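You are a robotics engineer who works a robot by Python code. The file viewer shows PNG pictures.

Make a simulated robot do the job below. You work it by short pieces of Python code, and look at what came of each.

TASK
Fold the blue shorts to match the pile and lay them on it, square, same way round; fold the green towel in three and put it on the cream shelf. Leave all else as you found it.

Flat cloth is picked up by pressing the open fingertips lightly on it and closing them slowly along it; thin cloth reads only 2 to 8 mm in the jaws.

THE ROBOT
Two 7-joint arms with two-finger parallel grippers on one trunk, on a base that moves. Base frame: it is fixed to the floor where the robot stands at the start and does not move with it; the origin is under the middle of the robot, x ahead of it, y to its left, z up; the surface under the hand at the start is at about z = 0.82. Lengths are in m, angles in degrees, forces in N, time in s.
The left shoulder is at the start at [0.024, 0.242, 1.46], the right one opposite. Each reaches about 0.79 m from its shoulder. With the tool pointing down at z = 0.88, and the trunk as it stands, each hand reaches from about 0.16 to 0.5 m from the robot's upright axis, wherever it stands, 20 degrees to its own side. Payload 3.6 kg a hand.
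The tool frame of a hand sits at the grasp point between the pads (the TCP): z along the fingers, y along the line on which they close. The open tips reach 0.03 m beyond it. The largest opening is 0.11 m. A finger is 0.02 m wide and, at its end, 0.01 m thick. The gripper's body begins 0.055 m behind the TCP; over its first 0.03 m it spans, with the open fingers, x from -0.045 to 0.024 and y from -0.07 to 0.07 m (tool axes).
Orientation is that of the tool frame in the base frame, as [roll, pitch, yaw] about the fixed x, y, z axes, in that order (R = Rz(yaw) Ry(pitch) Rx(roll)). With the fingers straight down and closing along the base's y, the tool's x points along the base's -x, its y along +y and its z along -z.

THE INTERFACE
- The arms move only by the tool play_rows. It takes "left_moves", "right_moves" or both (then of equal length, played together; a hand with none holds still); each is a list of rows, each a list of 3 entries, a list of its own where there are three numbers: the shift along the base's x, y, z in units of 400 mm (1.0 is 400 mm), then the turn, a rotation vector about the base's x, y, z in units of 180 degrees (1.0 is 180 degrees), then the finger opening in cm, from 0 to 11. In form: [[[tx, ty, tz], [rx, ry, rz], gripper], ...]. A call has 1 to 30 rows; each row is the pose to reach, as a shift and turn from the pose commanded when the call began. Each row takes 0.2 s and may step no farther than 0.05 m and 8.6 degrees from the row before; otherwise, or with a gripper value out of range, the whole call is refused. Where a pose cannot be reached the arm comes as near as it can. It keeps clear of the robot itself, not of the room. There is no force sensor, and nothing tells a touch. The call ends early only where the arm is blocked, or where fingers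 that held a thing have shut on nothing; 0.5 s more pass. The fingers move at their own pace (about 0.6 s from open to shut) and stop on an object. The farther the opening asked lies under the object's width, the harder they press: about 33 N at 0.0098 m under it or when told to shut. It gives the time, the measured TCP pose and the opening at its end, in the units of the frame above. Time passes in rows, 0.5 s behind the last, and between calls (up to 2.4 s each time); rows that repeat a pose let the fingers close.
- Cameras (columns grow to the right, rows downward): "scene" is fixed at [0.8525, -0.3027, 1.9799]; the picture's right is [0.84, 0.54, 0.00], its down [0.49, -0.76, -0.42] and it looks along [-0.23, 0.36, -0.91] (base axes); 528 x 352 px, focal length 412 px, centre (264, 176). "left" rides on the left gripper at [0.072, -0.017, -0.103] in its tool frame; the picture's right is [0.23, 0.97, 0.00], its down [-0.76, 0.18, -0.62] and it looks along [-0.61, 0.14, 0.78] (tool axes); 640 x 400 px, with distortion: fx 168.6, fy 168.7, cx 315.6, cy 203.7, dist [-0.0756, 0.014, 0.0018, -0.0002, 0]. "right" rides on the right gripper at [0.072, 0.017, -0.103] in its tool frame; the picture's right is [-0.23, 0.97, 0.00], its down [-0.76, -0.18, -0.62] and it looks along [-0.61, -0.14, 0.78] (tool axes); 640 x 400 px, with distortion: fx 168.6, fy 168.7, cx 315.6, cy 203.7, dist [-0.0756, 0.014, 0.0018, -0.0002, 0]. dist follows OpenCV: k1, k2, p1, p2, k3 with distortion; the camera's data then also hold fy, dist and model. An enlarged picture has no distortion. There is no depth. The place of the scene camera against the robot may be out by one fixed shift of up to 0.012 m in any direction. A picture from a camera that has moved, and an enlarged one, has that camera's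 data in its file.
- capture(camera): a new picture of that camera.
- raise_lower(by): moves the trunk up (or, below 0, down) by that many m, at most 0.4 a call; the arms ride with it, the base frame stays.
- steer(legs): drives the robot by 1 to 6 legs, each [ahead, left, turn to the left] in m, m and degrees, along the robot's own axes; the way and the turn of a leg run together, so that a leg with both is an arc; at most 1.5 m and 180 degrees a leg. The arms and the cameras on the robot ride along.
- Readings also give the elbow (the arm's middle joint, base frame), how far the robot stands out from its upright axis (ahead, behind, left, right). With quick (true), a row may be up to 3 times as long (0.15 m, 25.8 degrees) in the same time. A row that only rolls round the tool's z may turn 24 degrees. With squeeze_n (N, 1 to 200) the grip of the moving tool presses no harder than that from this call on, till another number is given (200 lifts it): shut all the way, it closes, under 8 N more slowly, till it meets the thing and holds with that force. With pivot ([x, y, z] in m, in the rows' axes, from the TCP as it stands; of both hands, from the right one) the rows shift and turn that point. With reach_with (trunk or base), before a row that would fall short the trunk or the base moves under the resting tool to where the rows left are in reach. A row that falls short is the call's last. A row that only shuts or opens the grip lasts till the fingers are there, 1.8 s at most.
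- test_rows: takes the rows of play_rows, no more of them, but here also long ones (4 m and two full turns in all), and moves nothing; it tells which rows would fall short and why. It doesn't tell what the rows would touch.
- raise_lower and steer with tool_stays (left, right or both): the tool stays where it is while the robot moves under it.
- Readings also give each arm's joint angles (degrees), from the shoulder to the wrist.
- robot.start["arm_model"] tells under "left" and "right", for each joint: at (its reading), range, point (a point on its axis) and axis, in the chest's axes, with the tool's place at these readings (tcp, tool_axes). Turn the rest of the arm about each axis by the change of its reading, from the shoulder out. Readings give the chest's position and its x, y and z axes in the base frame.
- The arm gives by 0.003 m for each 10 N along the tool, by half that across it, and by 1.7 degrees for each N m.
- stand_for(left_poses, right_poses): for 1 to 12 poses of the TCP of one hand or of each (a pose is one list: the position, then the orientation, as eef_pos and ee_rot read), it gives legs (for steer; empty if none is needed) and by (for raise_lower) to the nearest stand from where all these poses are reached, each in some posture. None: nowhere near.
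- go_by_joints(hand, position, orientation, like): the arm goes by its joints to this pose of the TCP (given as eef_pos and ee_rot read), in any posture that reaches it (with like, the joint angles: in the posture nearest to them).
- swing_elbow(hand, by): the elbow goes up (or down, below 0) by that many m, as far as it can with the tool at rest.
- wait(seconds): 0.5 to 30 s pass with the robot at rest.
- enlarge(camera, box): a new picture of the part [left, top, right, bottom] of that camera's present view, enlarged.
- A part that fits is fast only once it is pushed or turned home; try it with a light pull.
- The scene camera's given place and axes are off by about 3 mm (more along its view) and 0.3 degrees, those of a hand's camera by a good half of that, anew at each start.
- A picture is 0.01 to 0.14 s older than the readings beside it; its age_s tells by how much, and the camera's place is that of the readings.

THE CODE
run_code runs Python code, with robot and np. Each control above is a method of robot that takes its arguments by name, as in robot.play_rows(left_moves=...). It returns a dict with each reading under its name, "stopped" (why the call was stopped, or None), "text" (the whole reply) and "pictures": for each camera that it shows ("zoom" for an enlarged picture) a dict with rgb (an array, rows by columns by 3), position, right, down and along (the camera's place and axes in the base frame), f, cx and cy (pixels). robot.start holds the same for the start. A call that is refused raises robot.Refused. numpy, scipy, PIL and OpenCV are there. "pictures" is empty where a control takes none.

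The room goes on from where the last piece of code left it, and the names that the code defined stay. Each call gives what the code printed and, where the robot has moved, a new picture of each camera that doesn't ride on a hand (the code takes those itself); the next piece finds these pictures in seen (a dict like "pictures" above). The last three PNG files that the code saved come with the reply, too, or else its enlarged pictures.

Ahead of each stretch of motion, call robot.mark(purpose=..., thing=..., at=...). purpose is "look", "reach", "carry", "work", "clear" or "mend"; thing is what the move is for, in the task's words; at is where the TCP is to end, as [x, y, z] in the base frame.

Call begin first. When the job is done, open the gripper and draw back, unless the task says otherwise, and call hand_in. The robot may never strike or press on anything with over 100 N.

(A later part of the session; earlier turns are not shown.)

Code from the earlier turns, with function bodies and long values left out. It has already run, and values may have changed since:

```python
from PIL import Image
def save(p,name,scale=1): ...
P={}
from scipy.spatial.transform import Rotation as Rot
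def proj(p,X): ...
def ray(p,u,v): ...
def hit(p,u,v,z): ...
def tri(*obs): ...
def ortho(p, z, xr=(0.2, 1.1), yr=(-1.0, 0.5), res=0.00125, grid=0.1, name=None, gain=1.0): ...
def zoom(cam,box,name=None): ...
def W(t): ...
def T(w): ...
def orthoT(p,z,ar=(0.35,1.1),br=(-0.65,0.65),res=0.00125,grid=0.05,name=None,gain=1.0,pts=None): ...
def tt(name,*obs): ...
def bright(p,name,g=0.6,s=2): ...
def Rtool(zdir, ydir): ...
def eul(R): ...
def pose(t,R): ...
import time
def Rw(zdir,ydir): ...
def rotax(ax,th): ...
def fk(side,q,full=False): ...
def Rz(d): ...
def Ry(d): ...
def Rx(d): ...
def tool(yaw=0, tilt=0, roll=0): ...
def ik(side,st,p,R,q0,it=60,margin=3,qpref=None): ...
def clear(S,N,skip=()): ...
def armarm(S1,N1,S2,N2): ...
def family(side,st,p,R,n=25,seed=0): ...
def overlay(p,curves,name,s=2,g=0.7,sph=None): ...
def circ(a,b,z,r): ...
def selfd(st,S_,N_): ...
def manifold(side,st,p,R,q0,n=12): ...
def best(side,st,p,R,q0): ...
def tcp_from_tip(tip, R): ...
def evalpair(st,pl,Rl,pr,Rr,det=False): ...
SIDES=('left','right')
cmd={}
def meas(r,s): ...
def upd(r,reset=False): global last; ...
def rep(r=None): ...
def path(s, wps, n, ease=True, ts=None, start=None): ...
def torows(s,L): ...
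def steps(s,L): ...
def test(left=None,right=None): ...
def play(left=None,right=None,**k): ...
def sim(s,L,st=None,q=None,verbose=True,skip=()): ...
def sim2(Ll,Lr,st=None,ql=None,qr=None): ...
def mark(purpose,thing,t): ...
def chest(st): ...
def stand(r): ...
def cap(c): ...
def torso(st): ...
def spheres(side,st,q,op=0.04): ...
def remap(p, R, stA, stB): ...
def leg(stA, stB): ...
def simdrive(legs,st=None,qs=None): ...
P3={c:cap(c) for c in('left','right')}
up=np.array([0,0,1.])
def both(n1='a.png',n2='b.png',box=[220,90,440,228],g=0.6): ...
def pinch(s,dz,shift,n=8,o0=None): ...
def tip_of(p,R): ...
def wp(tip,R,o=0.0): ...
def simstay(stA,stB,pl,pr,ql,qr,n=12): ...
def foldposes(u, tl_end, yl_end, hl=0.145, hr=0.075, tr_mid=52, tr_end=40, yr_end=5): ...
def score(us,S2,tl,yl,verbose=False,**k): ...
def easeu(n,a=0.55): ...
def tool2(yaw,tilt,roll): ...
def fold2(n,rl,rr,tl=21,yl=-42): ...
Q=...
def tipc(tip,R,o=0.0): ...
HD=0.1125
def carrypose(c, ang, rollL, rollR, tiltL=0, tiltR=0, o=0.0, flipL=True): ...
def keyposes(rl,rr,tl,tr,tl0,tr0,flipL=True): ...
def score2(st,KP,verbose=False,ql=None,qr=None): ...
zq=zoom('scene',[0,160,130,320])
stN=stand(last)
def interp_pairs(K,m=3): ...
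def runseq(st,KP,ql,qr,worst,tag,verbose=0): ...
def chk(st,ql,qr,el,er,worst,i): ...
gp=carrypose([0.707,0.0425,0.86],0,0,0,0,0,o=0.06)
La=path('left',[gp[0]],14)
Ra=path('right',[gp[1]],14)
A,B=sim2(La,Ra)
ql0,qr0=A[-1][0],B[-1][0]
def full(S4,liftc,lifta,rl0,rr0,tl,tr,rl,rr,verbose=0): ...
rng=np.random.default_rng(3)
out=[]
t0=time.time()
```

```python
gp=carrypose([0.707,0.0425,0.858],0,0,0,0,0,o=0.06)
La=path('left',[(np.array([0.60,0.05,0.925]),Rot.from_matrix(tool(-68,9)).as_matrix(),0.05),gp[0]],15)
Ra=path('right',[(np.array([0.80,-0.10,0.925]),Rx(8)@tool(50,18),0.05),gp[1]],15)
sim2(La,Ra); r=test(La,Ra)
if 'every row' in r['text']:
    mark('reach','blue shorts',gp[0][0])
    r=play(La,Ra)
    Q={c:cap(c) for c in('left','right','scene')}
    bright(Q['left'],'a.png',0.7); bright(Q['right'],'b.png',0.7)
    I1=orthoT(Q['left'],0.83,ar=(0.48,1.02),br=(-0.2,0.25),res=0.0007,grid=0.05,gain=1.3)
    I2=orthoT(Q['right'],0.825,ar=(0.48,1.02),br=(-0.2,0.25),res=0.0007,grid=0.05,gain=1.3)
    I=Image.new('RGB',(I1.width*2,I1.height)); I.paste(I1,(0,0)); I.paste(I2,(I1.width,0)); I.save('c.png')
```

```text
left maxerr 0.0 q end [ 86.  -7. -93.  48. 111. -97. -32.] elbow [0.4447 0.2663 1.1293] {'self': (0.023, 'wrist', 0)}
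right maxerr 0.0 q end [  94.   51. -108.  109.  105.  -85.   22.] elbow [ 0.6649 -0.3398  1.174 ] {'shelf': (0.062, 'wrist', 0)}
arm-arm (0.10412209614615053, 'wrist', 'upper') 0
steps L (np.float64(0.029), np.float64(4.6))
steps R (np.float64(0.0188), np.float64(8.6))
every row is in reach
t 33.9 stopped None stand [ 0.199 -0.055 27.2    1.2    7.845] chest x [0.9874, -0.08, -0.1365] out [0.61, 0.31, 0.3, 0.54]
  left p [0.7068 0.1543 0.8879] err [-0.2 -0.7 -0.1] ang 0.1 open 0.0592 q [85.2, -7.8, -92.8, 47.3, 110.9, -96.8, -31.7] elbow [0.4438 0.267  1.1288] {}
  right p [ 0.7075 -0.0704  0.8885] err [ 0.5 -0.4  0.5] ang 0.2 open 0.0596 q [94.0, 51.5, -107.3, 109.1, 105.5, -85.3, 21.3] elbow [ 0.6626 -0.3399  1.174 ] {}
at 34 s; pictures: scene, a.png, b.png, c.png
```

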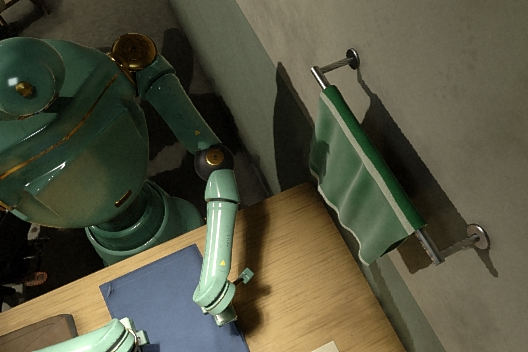

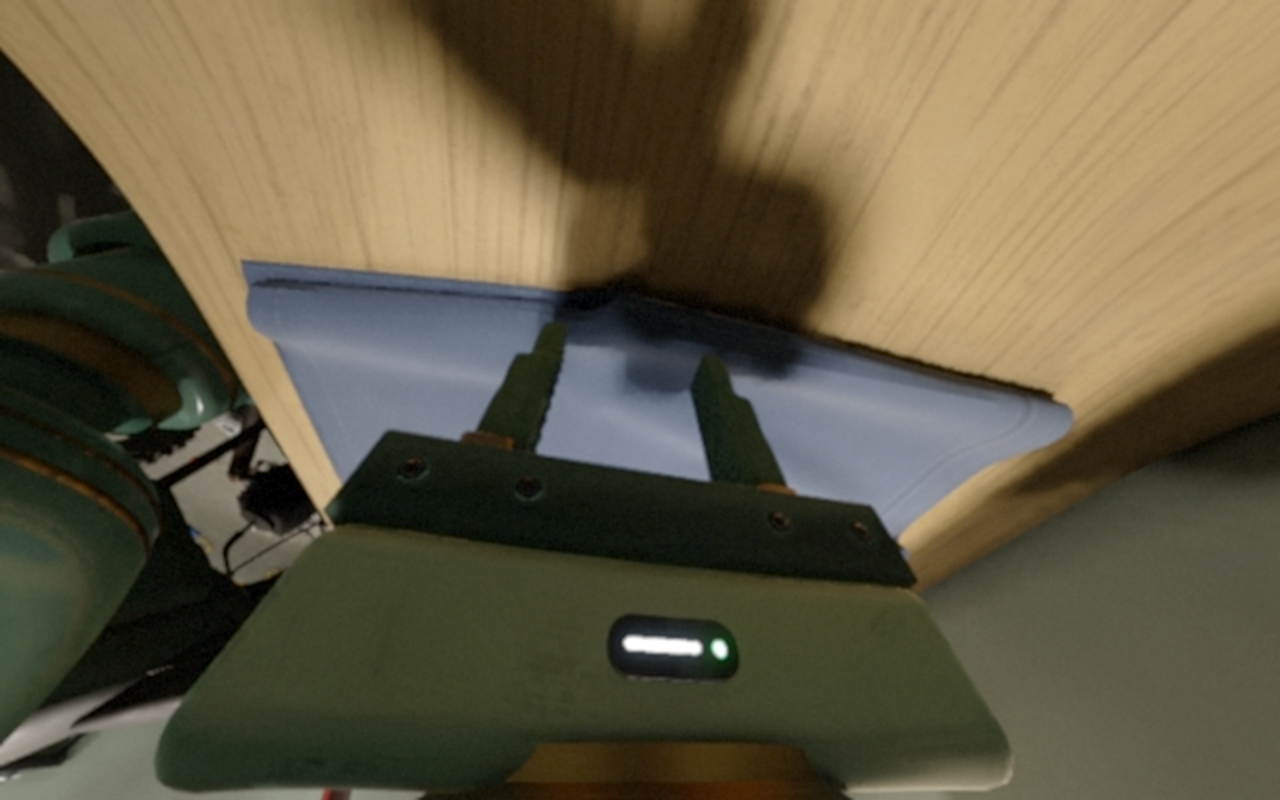

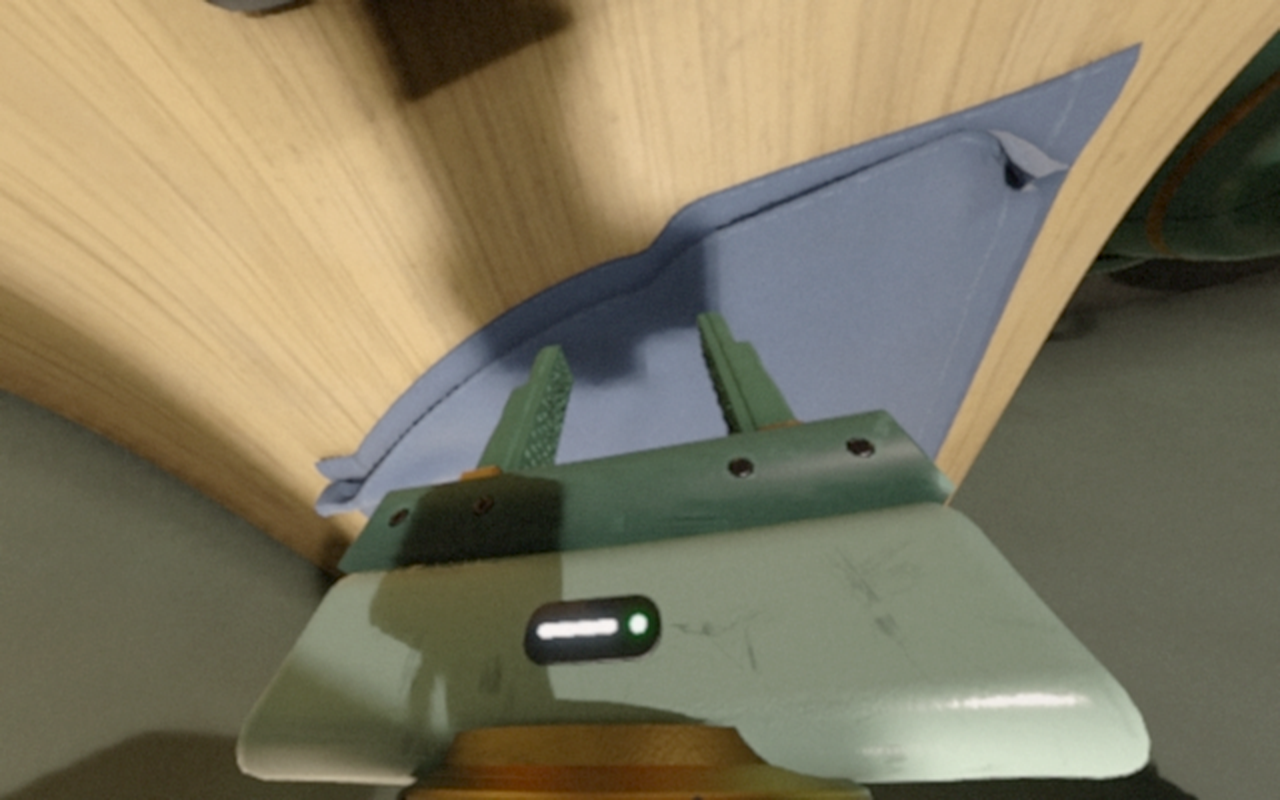

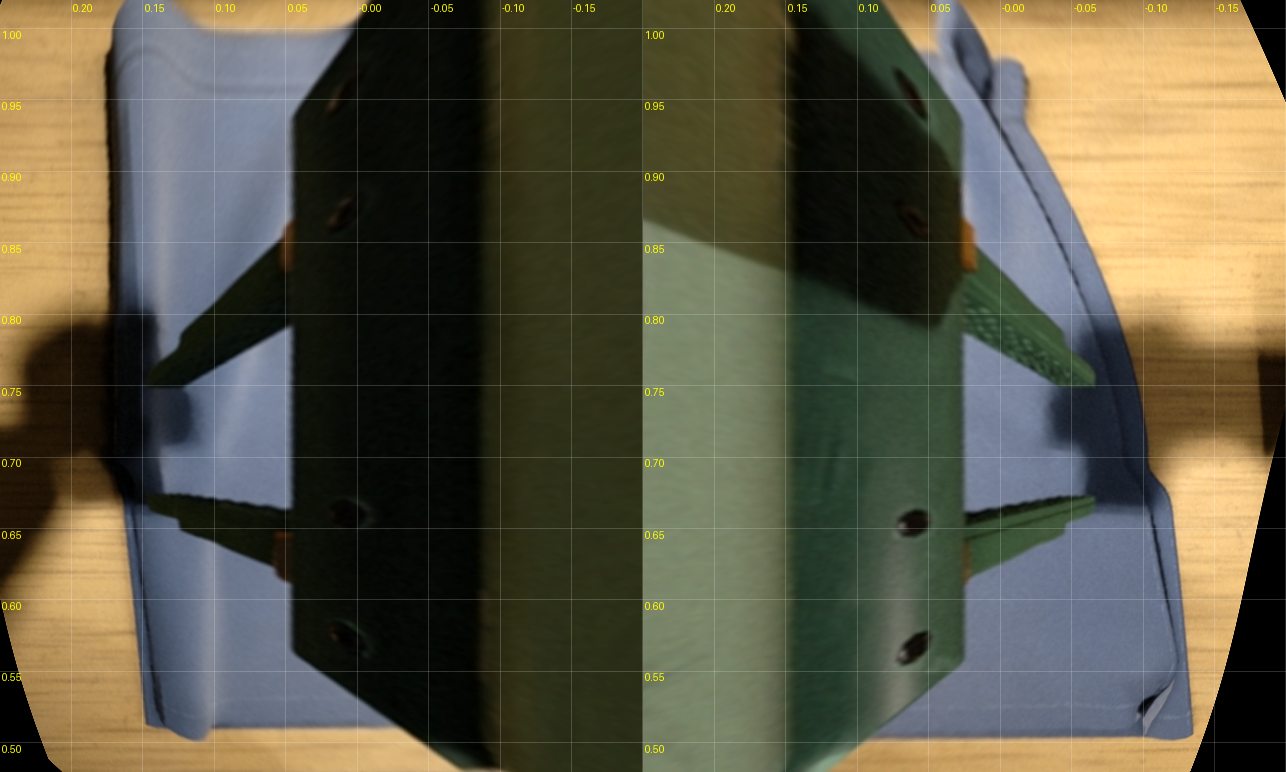

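```python
RLp=tool(-90,0); RRp=tool(90,7)
gl=wp([0.715,0.146,0.8255],RLp,0.06); gr=wp([0.707,-0.093,0.819],RRp,0.06)
print(gl[0],gr[0])
La=path('left',[(gl[0]+up*0.014,RLp,0.06),gl],6,ts=[0.55,1]); Ra=path('right',[(gr[0]+up*0.014,RRp,0.06),gr],6,ts=[0.55,1])
sim2(La,Ra)
mark('reach','blue shorts',gl[0])
r=play(La,Ra); both()
```

```text
[0.715  0.146  0.8555] [ 0.707  -0.0867  0.85  ]
left maxerr 0.0002 q end [ 82. -13. -93.  36. 108. -93. -39.] elbow [0.4465 0.2314 1.1125] {}
right maxerr 0.0001 q end [  86.   57. -106.  109.   96.  -73.   13.] elbow [ 0.6494 -0.3705  1.1506] {'pile': (0.073, 'cam', 5)}
arm-arm (0.1163751920556147, 'wrist', 'wrist') 0
t 35.4 stopped None stand [ 0.199 -0.055 27.2    1.2    7.793] chest x [0.9875, -0.08, -0.1356] out [0.61, 0.31, 0.31, 0.56]
  left p [0.7144 0.1454 0.8586] err [-0.6 -0.6  3.1] ang 0.2 open 0.0592 q [81.6, -13.4, -92.7, 36.4, 107.4, -93.0, -37.9] elbow [0.4455 0.2339 1.113 ] {}
  right p [ 0.7071 -0.0864  0.8524] err [0.1 0.3 2.4] ang 0.3 open 0.0596 q [86.3, 57.1, -105.2, 109.3, 96.8, -73.1, 12.7] elbow [ 0.6475 -0.3705  1.152 ] {}
at 35 s; pictures: scene, a.png, b.png
```

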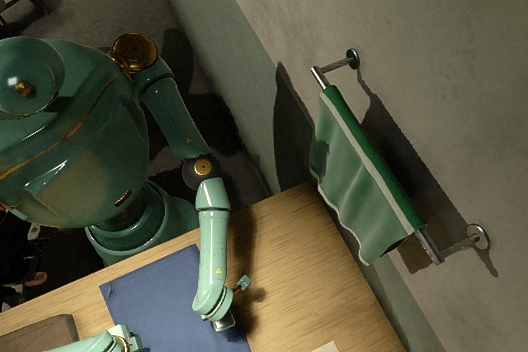

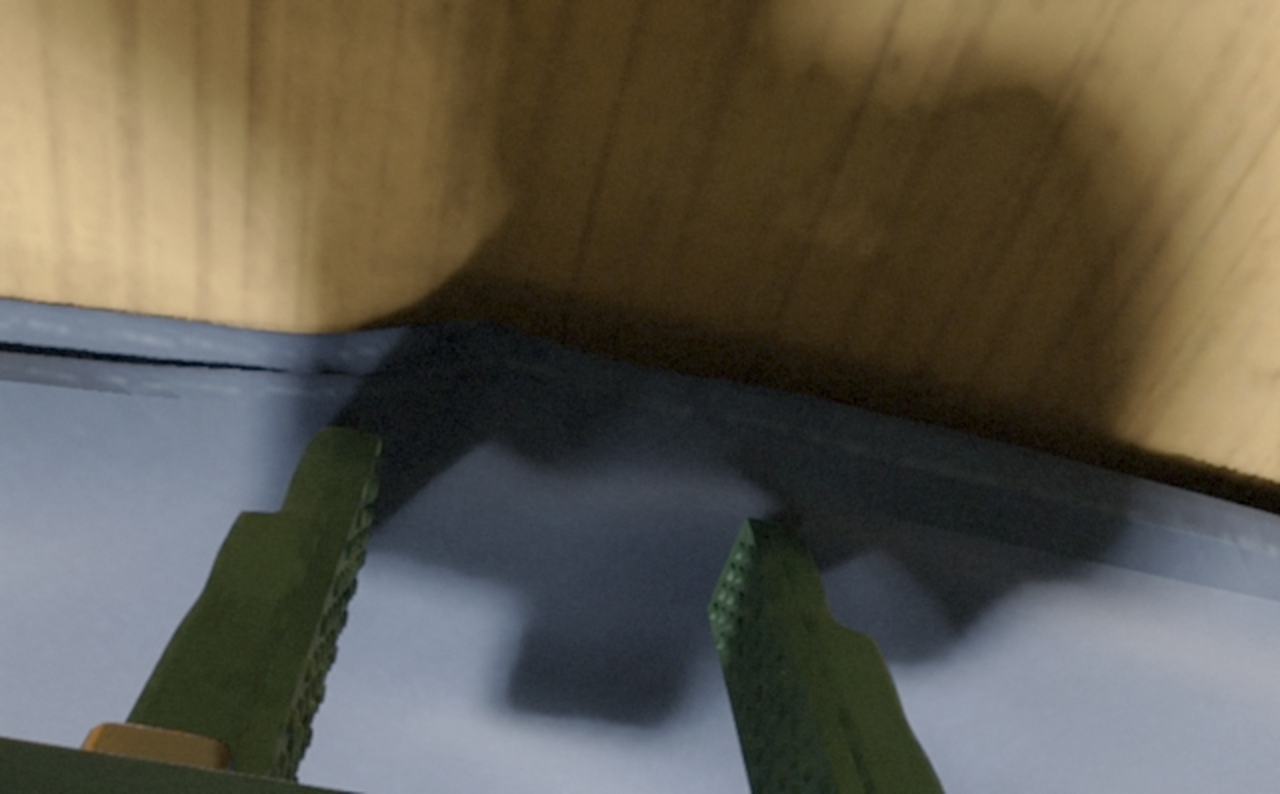

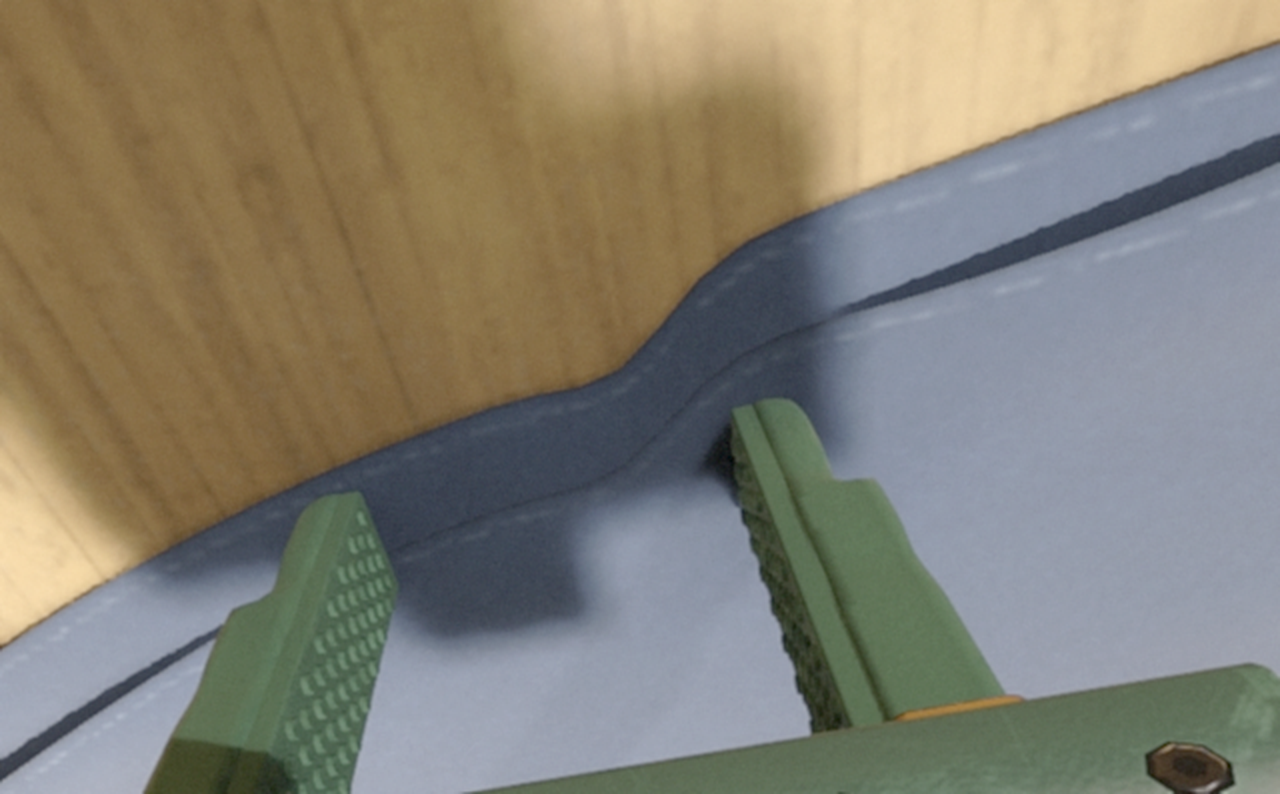

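```python
Ll=pinch('left',-0.0005,[0,0,0],n=10)
tp=cmd['right'][0]+0.03*cmd['right'][1][:,2]
Rn=Ry(2.2)@cmd['right'][1]; pn=tp-0.03*Rn[:,2]+up*(-0.002)
Lr=[(pn,Rn,x[2]) for x in Ll]
mark('work','blue shorts',Ll[-1][0])
r=play(Ll,Lr); both(box=[200,70,460,232])
```

```text
t 44.9 stopped None stand [ 0.199 -0.055 27.2    1.2    7.776] chest x [0.9876, -0.08, -0.1353] out [0.61, 0.31, 0.31, 0.56]
  left p [0.7145 0.1446 0.8587] err [-0.5 -1.4  3.7] ang 0.3 open 0.0089 q [81.5, -14.0, -92.4, 35.5, 107.3, -93.3, -38.7] elbow [0.4462 0.2309 1.1132] {}
  right p [ 0.7074 -0.0858  0.852 ] err [-0.7  0.9  4. ] ang 0.3 open 0.0063 q [86.1, 56.9, -104.7, 107.6, 99.7, -73.0, 10.3] elbow [ 0.6477 -0.3689  1.151 ] {}
at 45 s; pictures: scene, a.png, b.png
```

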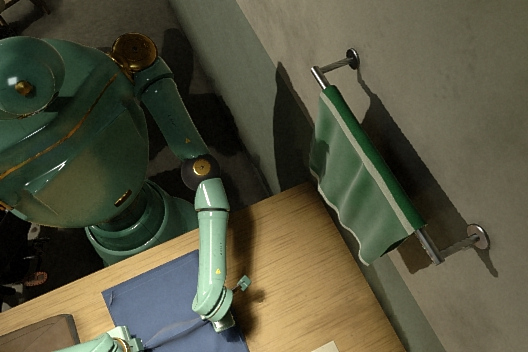

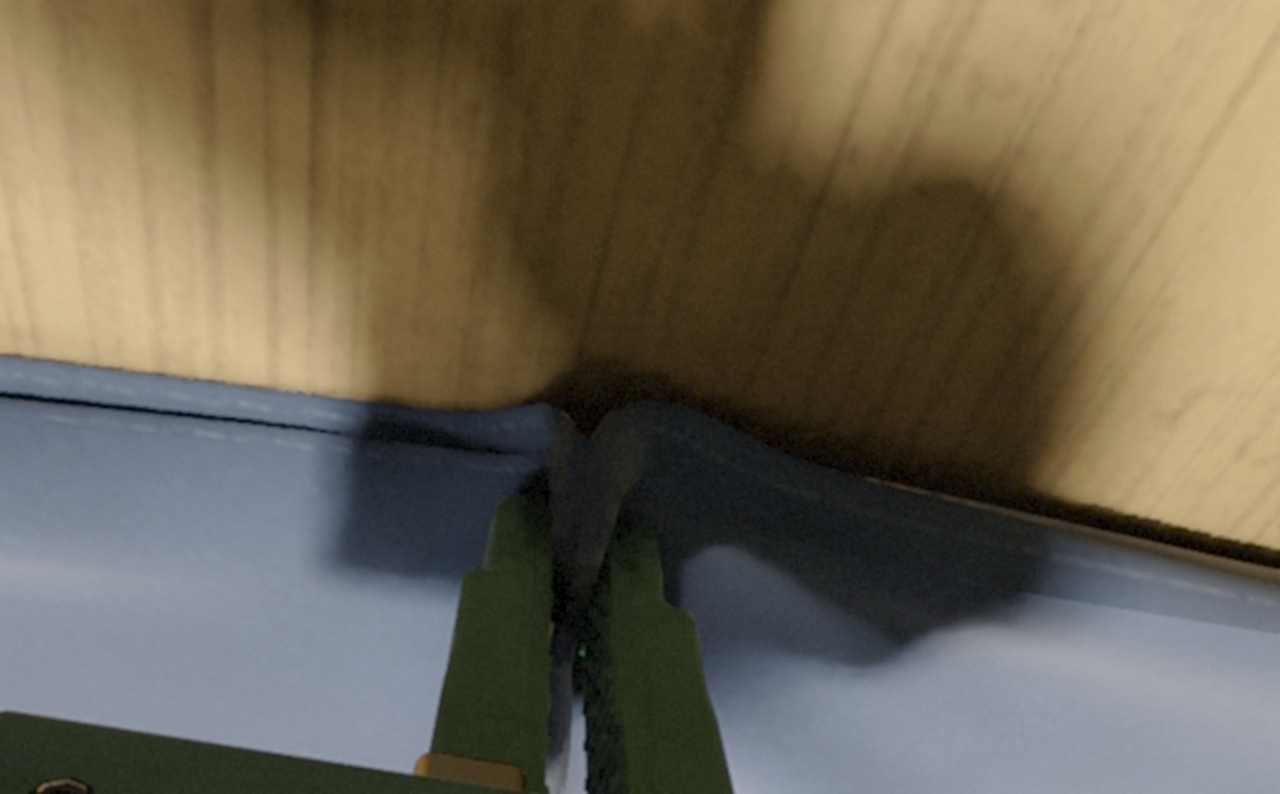

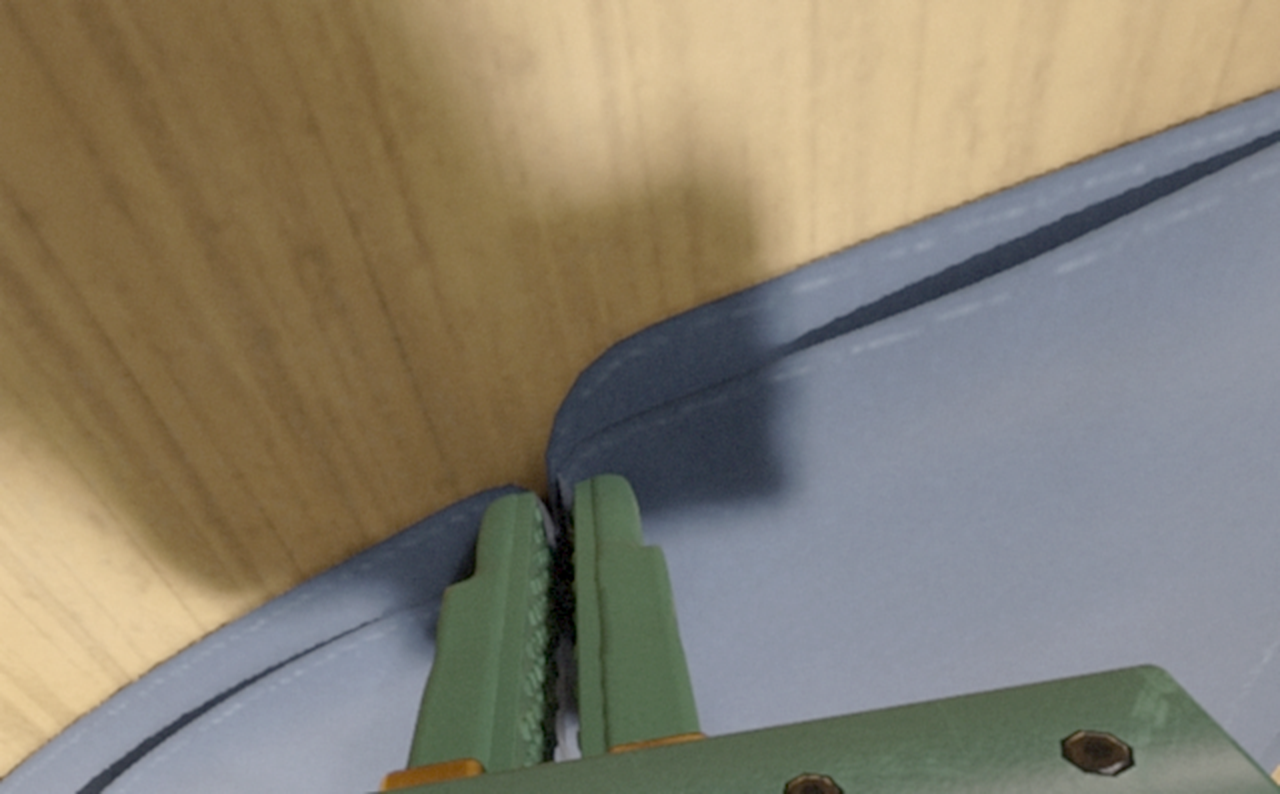

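```python
HD=0.114
k1=carrypose([0.711,0.031,0.90],-1.5,0,0,0,5); k2=carrypose([0.72,0.045,1.02],0,14,10,0,2); k3=carrypose([0.73,0.062,1.125],2,28,20,0,0)
Ll=path('left',[k1[0],k2[0],k3[0]],16,ts=[0.26,0.66,1]); Lr=path('right',[k1[1],k2[1],k3[1]],16,ts=[0.26,0.66,1])
print([round(np.linalg.norm((a[0]+0.03*a[1][:,2])-(b[0]+0.03*b[1][:,2])),3) for a,b in zip(Ll,Lr)])
sim2(Ll,Lr); r=test(Ll,Lr)
if 'every row' in r['text']:
    mark('carry','blue shorts',Ll[-1][0])
    r=play(Ll,Lr)
    Q={c:cap(c) for c in('left','right','scene')}
    bright(Q['left'],'a.png',0.7); bright(Q['right'],'b.png',0.7); bright(zoom('scene',[40,200,290,352]),'c.png',0.7)
```

```text
[np.float64(0.229), np.float64(0.229), np.float64(0.228), np.float64(0.228), np.float64(0.228), np.float64(0.228), np.float64(0.228), np.float64(0.228), np.float64(0.228), np.float64(0.228), np.float64(0.228), np.float64(0.228), np.float64(0.228), np.float64(0.228), np.float64(0.228), np.float64(0.228)]
left maxerr 0.0002 q end [108.  10. -82.  82. 109. -99. -12.] elbow [0.4065 0.3553 1.2594] {}
right maxerr 0.0002 q end [ 128.   49. -101.  116.  130. -113.   36.] elbow [ 0.643  -0.3426  1.3074] {}
arm-arm (0.11409767026648773, 'wrist', 'wrist') 15
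steps L (np.float64(0.0241), np.float64(3.1))
steps R (np.float64(0.024), np.float64(2.2))
every row is in reach
t 48.5 stopped None stand [ 0.199 -0.055 27.2    1.2    7.863] chest x [0.9874, -0.08, -0.1368] out [0.59, 0.31, 0.33, 0.53]
  left p [0.7113 0.1749 1.1521] err [-0.6 -0.6  0.6] ang 0.2 open 0.0078 q [108.4, 10.1, -81.5, 82.3, 108.7, -99.1, -11.8] elbow [0.407  0.3569 1.2581] {}
  right p [ 0.7237 -0.0522  1.1543] err [-0.   0.1  1.1] ang 0.2 open 0.0063 q [128.9, 49.7, -101.3, 115.8, 130.5, -113.2, 35.9] elbow [ 0.6407 -0.3427  1.3069] {}
at 50 s; pictures: scene, a.png, b.png, c.png
```

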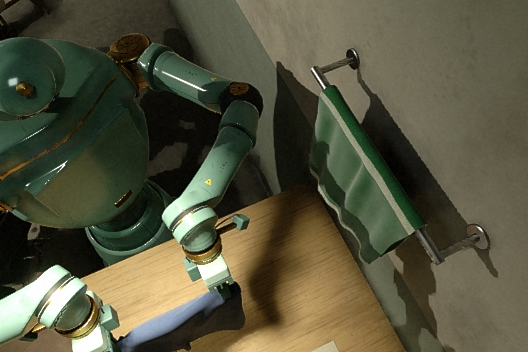

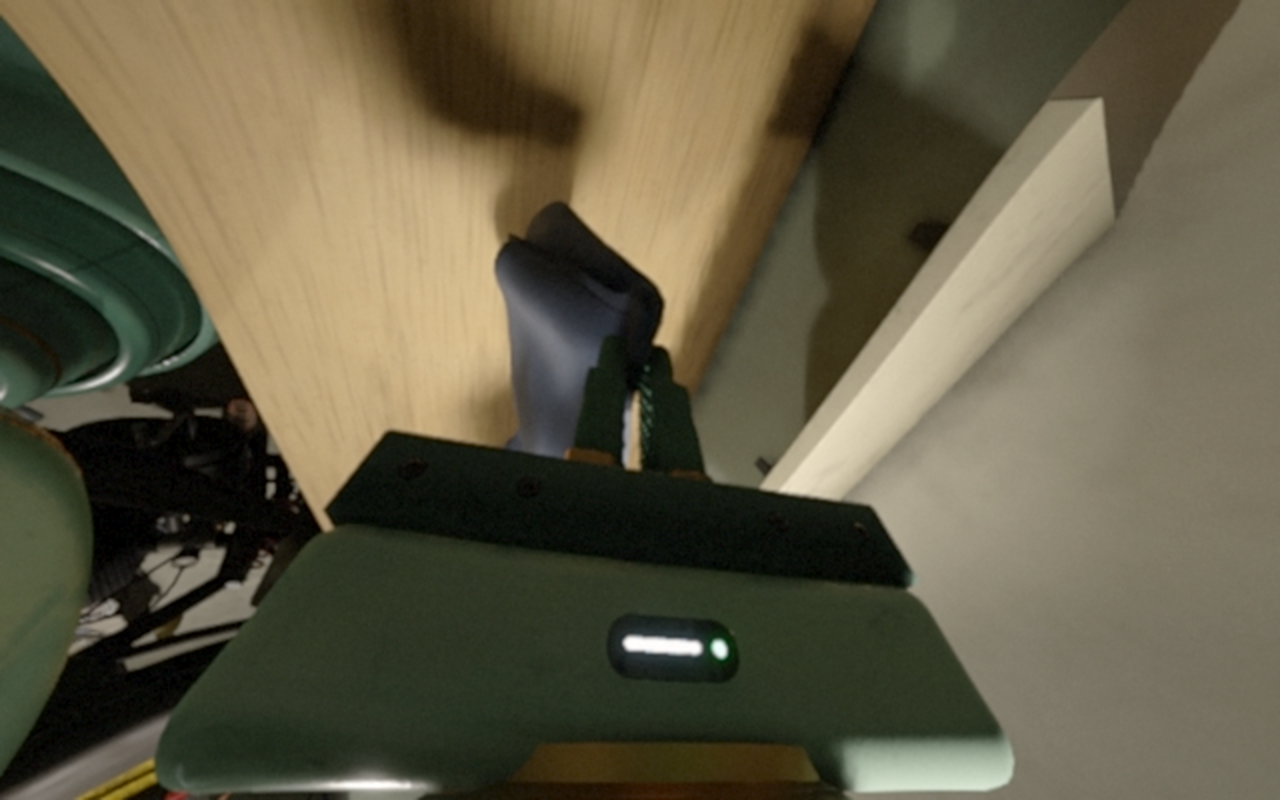

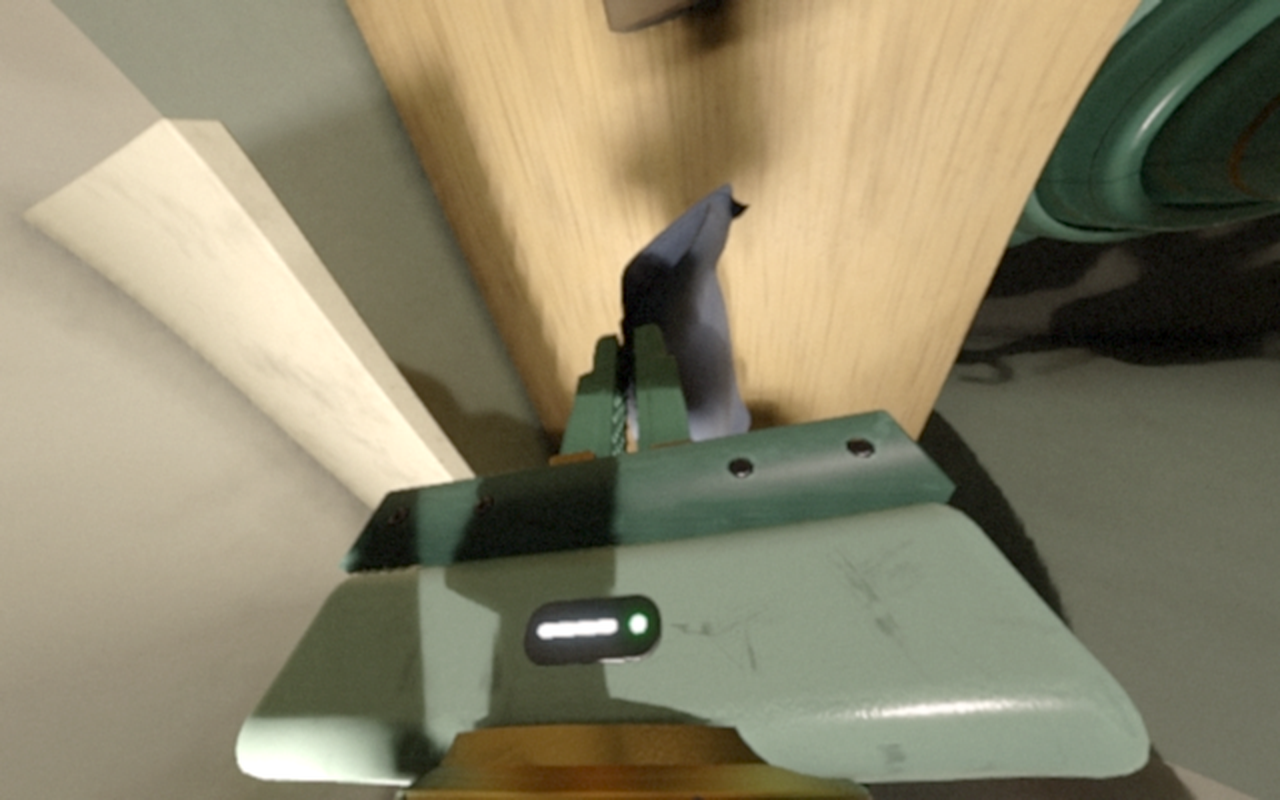

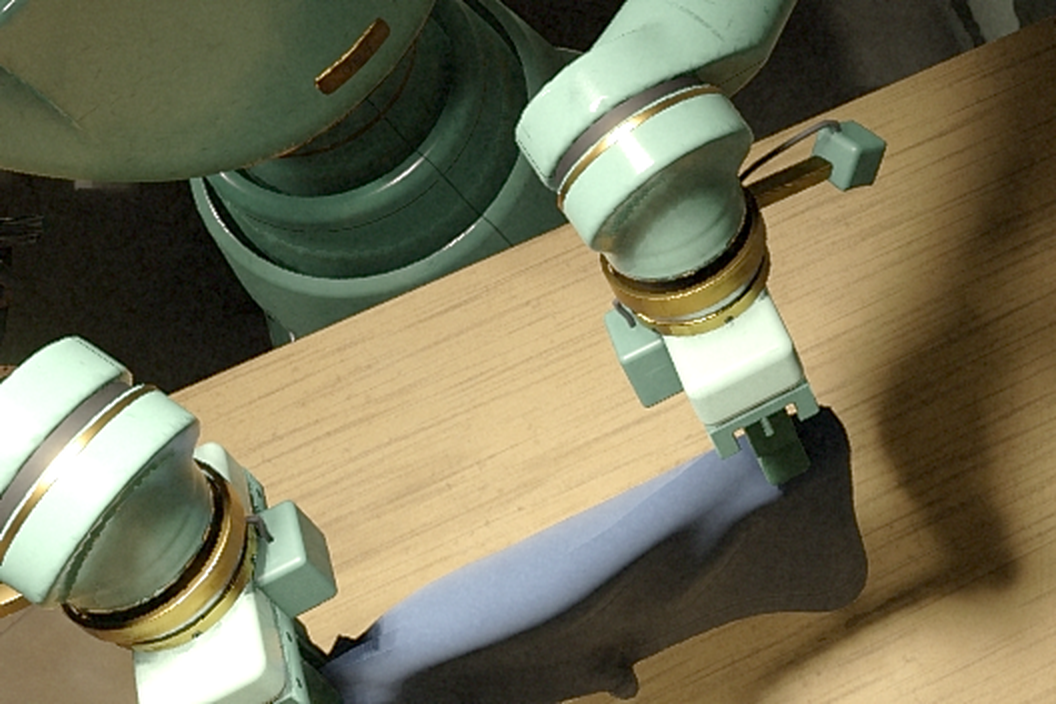

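```python
S4=(0.235,-0.052,-28,1.2,7.8)
lg=leg(stand(last),S4); print(lg); simdrive([lg])
c,_=remap([0.73,0.062,1.125],np.eye(3),S4,stand(last)); print(c)
mark('carry','blue shorts',c+up*0.03)
r=robot.steer(legs=[lg]); upd(r,True); rep(r)
for s in SIDES: cmd[s][2]=0.0
Q={c:cap(c) for c in('left','right','scene')}
bright(Q['left'],'a.png',0.7); bright(Q['right'],'b.png',0.7)
```

```text
[0.03706885144950183, 0.00303369571542788, -55.2]
end [  0.235  -0.052 -28.      1.2     7.863] {('left', 'shelf'): (0.074, 'finger', 9), ('left', 'towel'): (0.088, 'upper', 1)}
[ 0.6337 -0.4212  1.125 ]
t 52.6 stopped None stand [  0.233  -0.052 -29.3     1.2     7.886] chest x [0.4804, -0.8663, -0.1372] out [0.6, 0.32, 0.33, 0.53]
  left p [ 0.7077 -0.3542  1.1512] err [0. 0. 0.] ang 0.0 open 0.0078 q [108.3, 10.0, -81.6, 82.1, 108.7, -99.1, -11.8] elbow [ 0.6906 -0.0001  1.258 ] {}
  right p [ 0.5255 -0.4898  1.1532] err [0. 0. 0.] ang 0.0 open 0.0059 q [128.8, 49.8, -101.3, 115.9, 130.4, -113.1, 35.9] elbow [ 0.2373 -0.5824  1.3071] {}
at 53 s; pictures: scene, a.png, b.png
```

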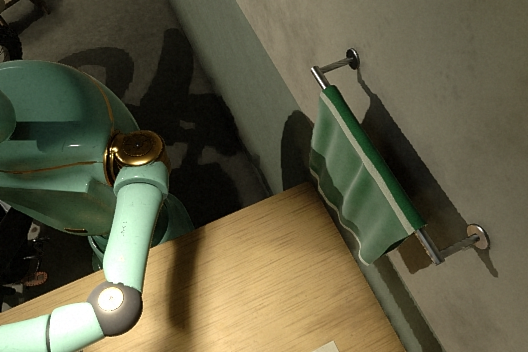

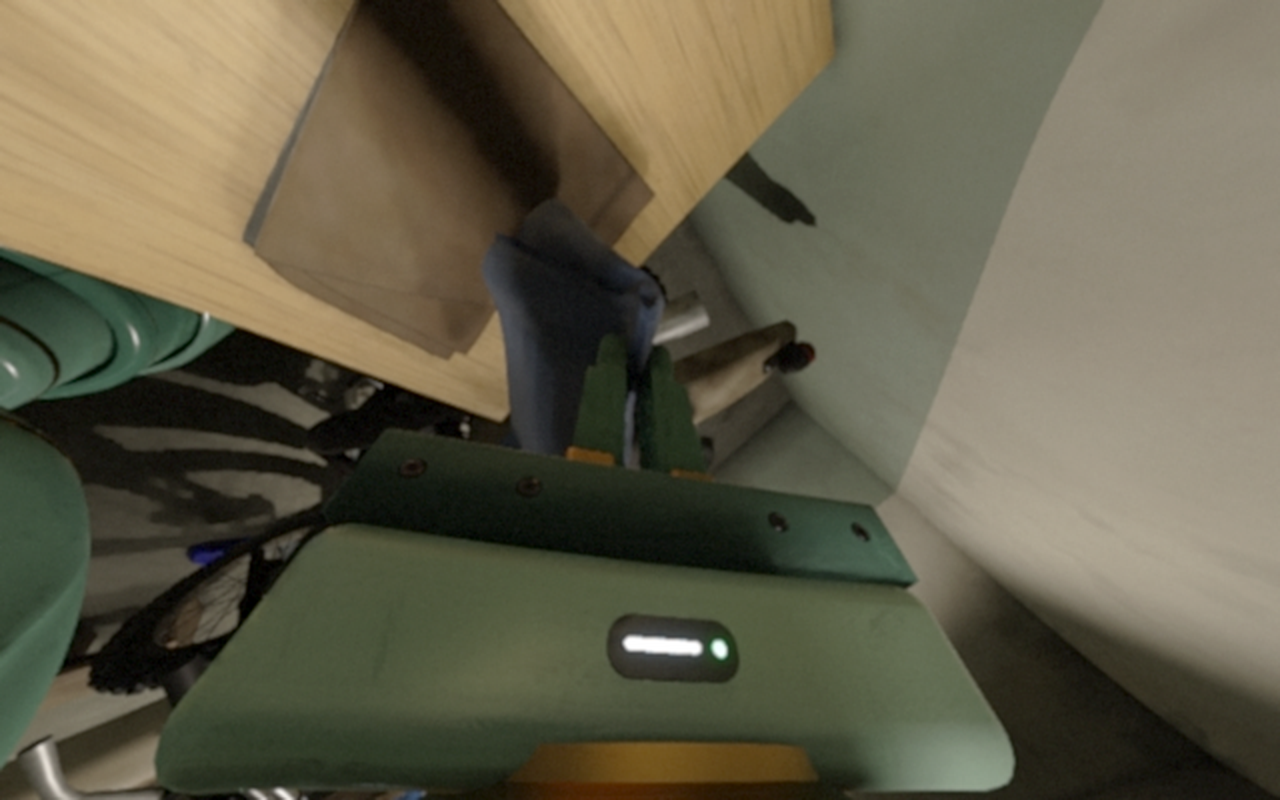

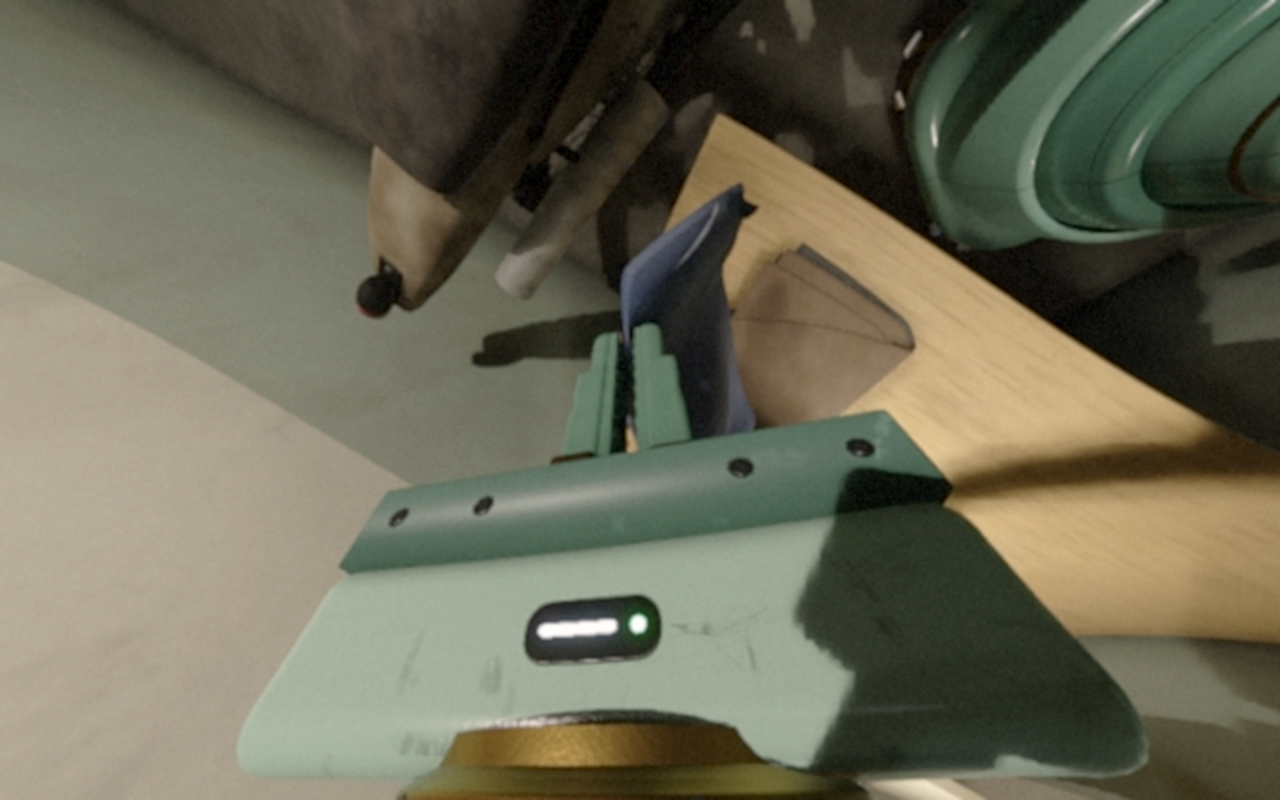

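```python
zl=zoom('left',[100,0,360,200]); zr=zoom('right',[290,70,490,230])
I1=orthoT(zl,0.85,ar=(0.48,0.9),br=(-0.58,-0.15),res=0.0007,grid=0.05,gain=1.8)
I2=orthoT(zr,0.845,ar=(0.48,0.9),br=(-0.58,-0.15),res=0.0007,grid=0.05,gain=1.5)
I=Image.new('RGB',(I1.width*2,I1.height)); I.paste(I1,(0,0)); I.paste(I2,(I1.width,0)); I.save('c.png')
bright(zl,'a.png',0.6); bright(zr,'b.png',0.6)
print(T(zl['position']),T(zr['position']))
for s in SIDES: p,R=meas(last,s); print(s,'tip',p+0.03*R[:,2])
```

```text
[ 0.7295 -0.2606  1.2337] [ 0.4364 -0.4911  1.2453]
left tip [ 0.7158 -0.3658  1.1247]
right tip [ 0.5315 -0.4981  1.125 ]
at 53 s; pictures: c.png, a.png, b.png
```

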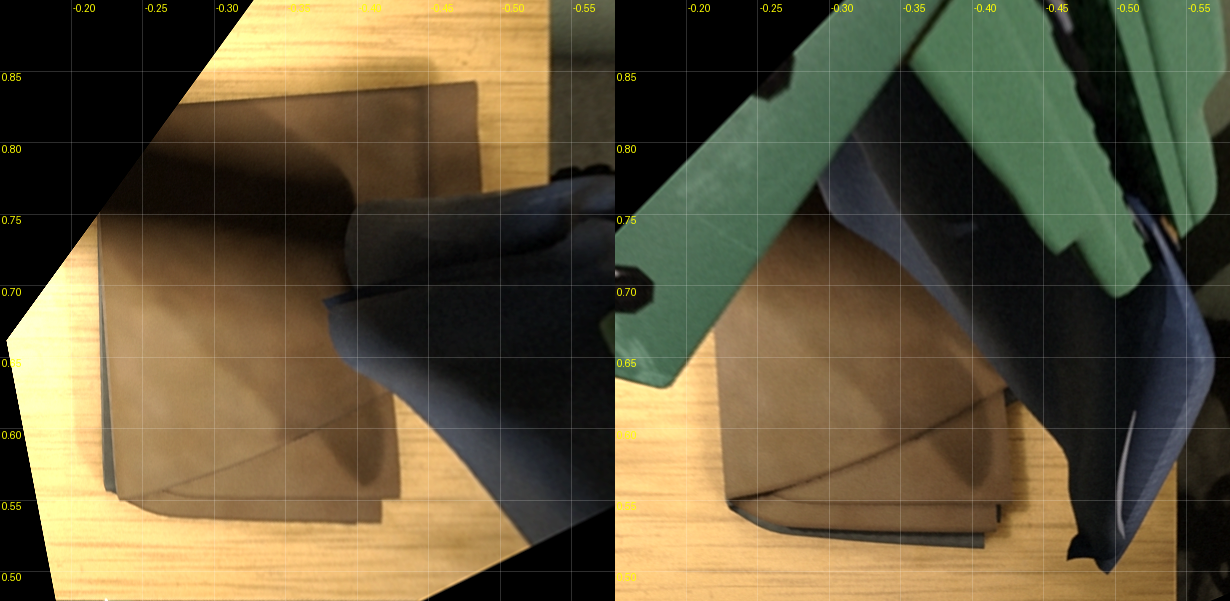

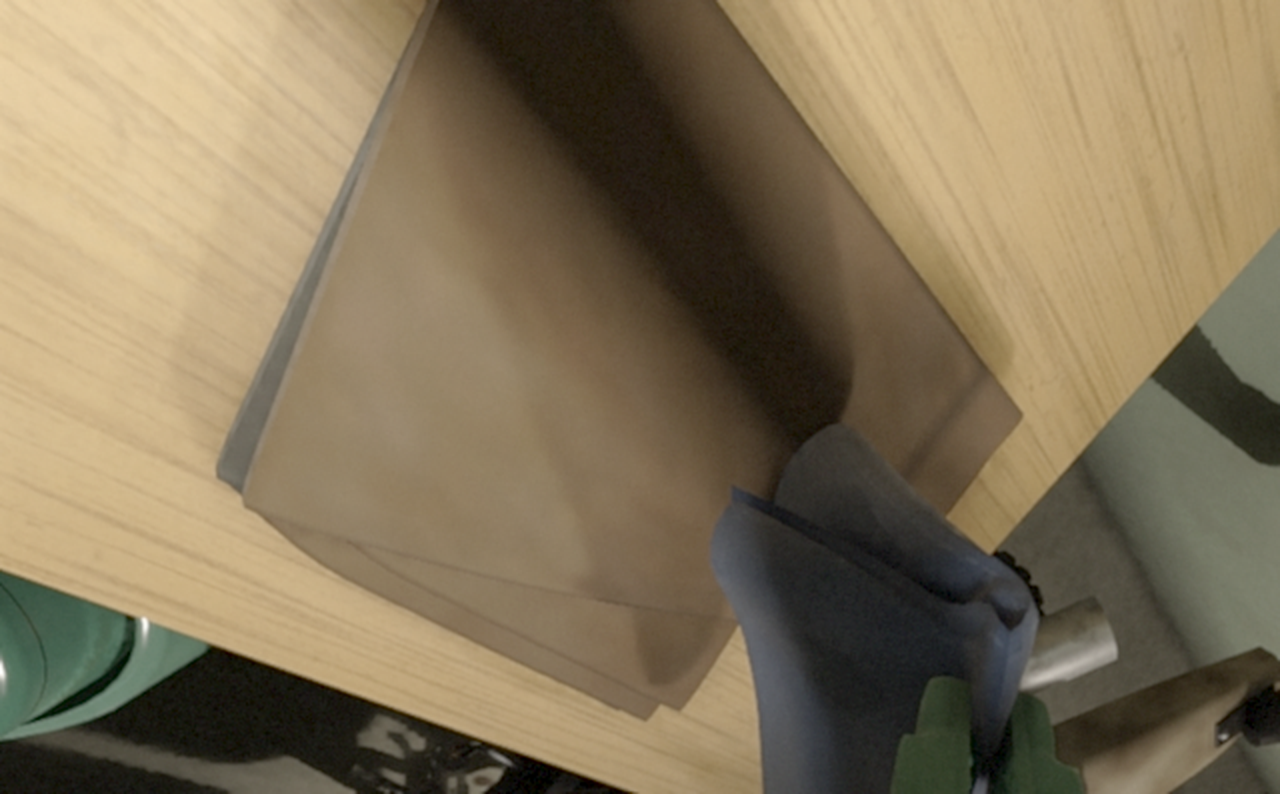

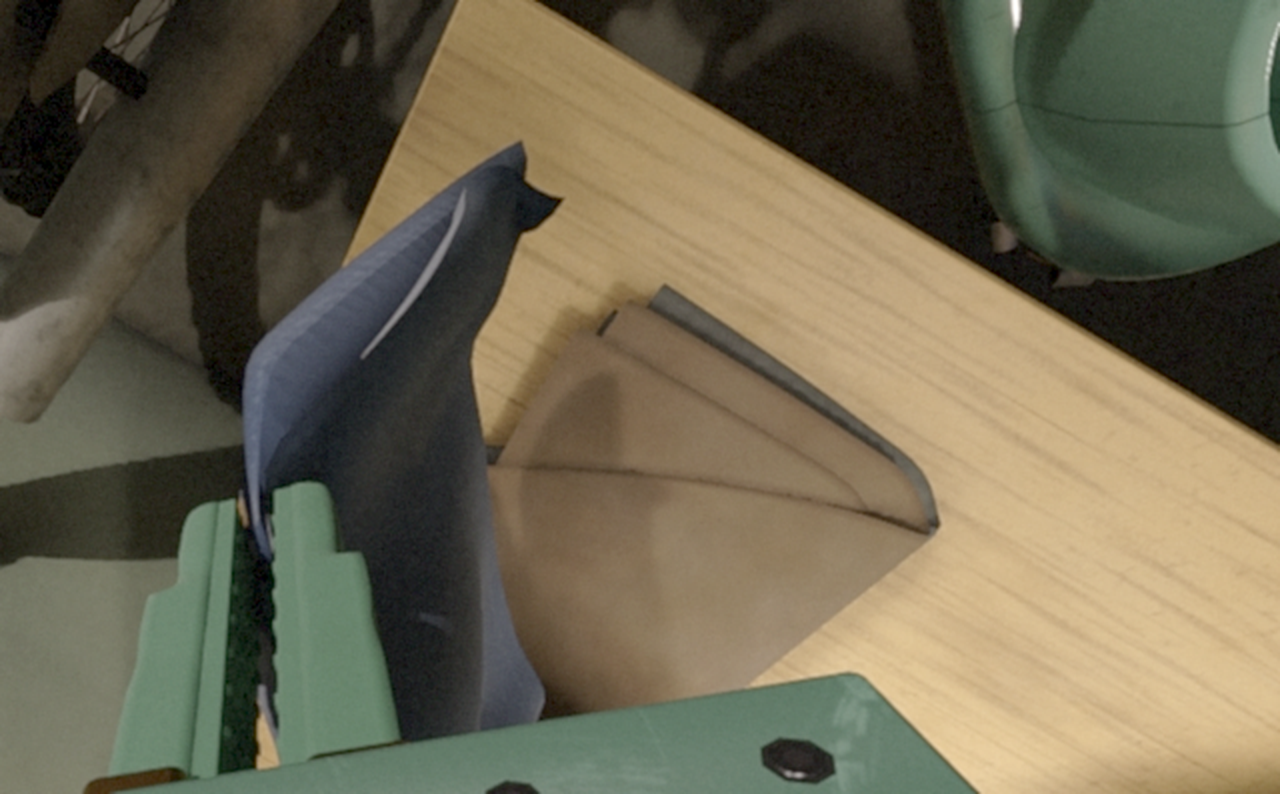

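```python
def cp(c,ang,rl,rr,tl,tr,dzl=0.0,o=0.0):
    a,b=carrypose(c,ang,rl,rr,tl,tr,o=o); return (a[0]+up*dzl,a[1],a[2]),b
K=[cp([0.668,-0.472,1.122],-73,31,21,14,9,0.001),cp([0.688,-0.487,1.095],-87,35,22,23,15,0.003),cp([0.689,-0.458,1.018],-87,39,25,21,14,0.005)]
ts=[0.32,0.6,1]
Ll=path('left',[k[0] for k in K],17,ts=ts); Lr=path('right',[k[1] for k in K],17,ts=ts)
print([round(float(np.linalg.norm((a[0]+0.03*a[1][:,2])-(b[0]+0.03*b[1][:,2]))),3) for a,b in zip(Ll,Lr)])
A,B=sim2(Ll,Lr); r=test(Ll,Lr)
K2=[cp([0.687,-0.385,0.972],-87,42,28,15,10,0.006),cp([0.684,-0.31,0.915],-87,45,31,7,5,0.006),cp([0.682,-0.252,0.867],-87,48,34,0,0,0.006)]
L2=path('left',[k[0] for k in K2],14,start=Ll[-1]); R2=path('right',[k[1] for k in K2],14,start=Lr[-1])
sim2(L2,R2,None,A[-1][0],B[-1][0])
if 'every row' in r['text']:
    mark('carry','blue shorts',K2[-1][0][0])
    r=play(Ll,Lr)
    Q={c:cap(c) for c in('left','right','scene')}
    bright(Q['left'],'a.png',0.6); bright(Q['right'],'b.png',0.6)
```

```text
[0.227, 0.227, 0.227, 0.227, 0.228, 0.228, 0.228, 0.227, 0.228, 0.228, 0.228, 0.228, 0.228, 0.228, 0.228, 0.228, 0.228]
left maxerr 0.0 q end [ 93.   2. -84.  60.  76. -66. -57.] elbow [ 0.6736 -0.041   1.1744] {}
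right maxerr 0.0002 q end [ 118.   38. -111.  119.  104. -101.   78.] elbow [ 0.3089 -0.5655  1.2803] {}
arm-arm (0.08809959719724364, 'wrist', 'wrist') 10
steps L (np.float64(0.0172), np.float64(3.7))
steps R (np.float64(0.0132), np.float64(3.9))
every row is in reach
left maxerr 0.0 q end [  71.   43.  -83.   90.   94.  -37. -100.] elbow [0.6971 0.1839 1.0876] {'shelf': (0.074, 'cam', 6), 'table': (0.067, 'body', 13), 'pile': (0.063, 'body', 11)}
right maxerr 0.0 q end [ 104.  -13. -123.   96.  118. -107.  111.] elbow [ 0.4792 -0.3598  1.2123] {'pile': (0.062, 'body', 13)}
arm-arm (0.0929102737852443, 'wrist', 'wrist') 0
t 57.7 stopped None stand [  0.233  -0.052 -29.3     1.2     7.822] chest x [0.4806, -0.8663, -0.1361] out [0.7, 0.32, 0.3, 0.48]
  left p [ 0.7903 -0.4349  1.0452] err [-0.9  0.1  0.4] ang 0.3 open 0.0078 q [93.2, 2.0, -84.5, 60.6, 75.6, -66.4, -56.5] elbow [ 0.6738 -0.041   1.1761] {}
  right p [ 0.5662 -0.4517  1.0457] err [-1.   0.3  1.3] ang 0.3 open 0.0059 q [118.8, 38.1, -111.2, 119.9, 104.4, -100.8, 78.3] elbow [ 0.3082 -0.5652  1.282 ] {}
at 58 s; pictures: scene, a.png, b.png
```

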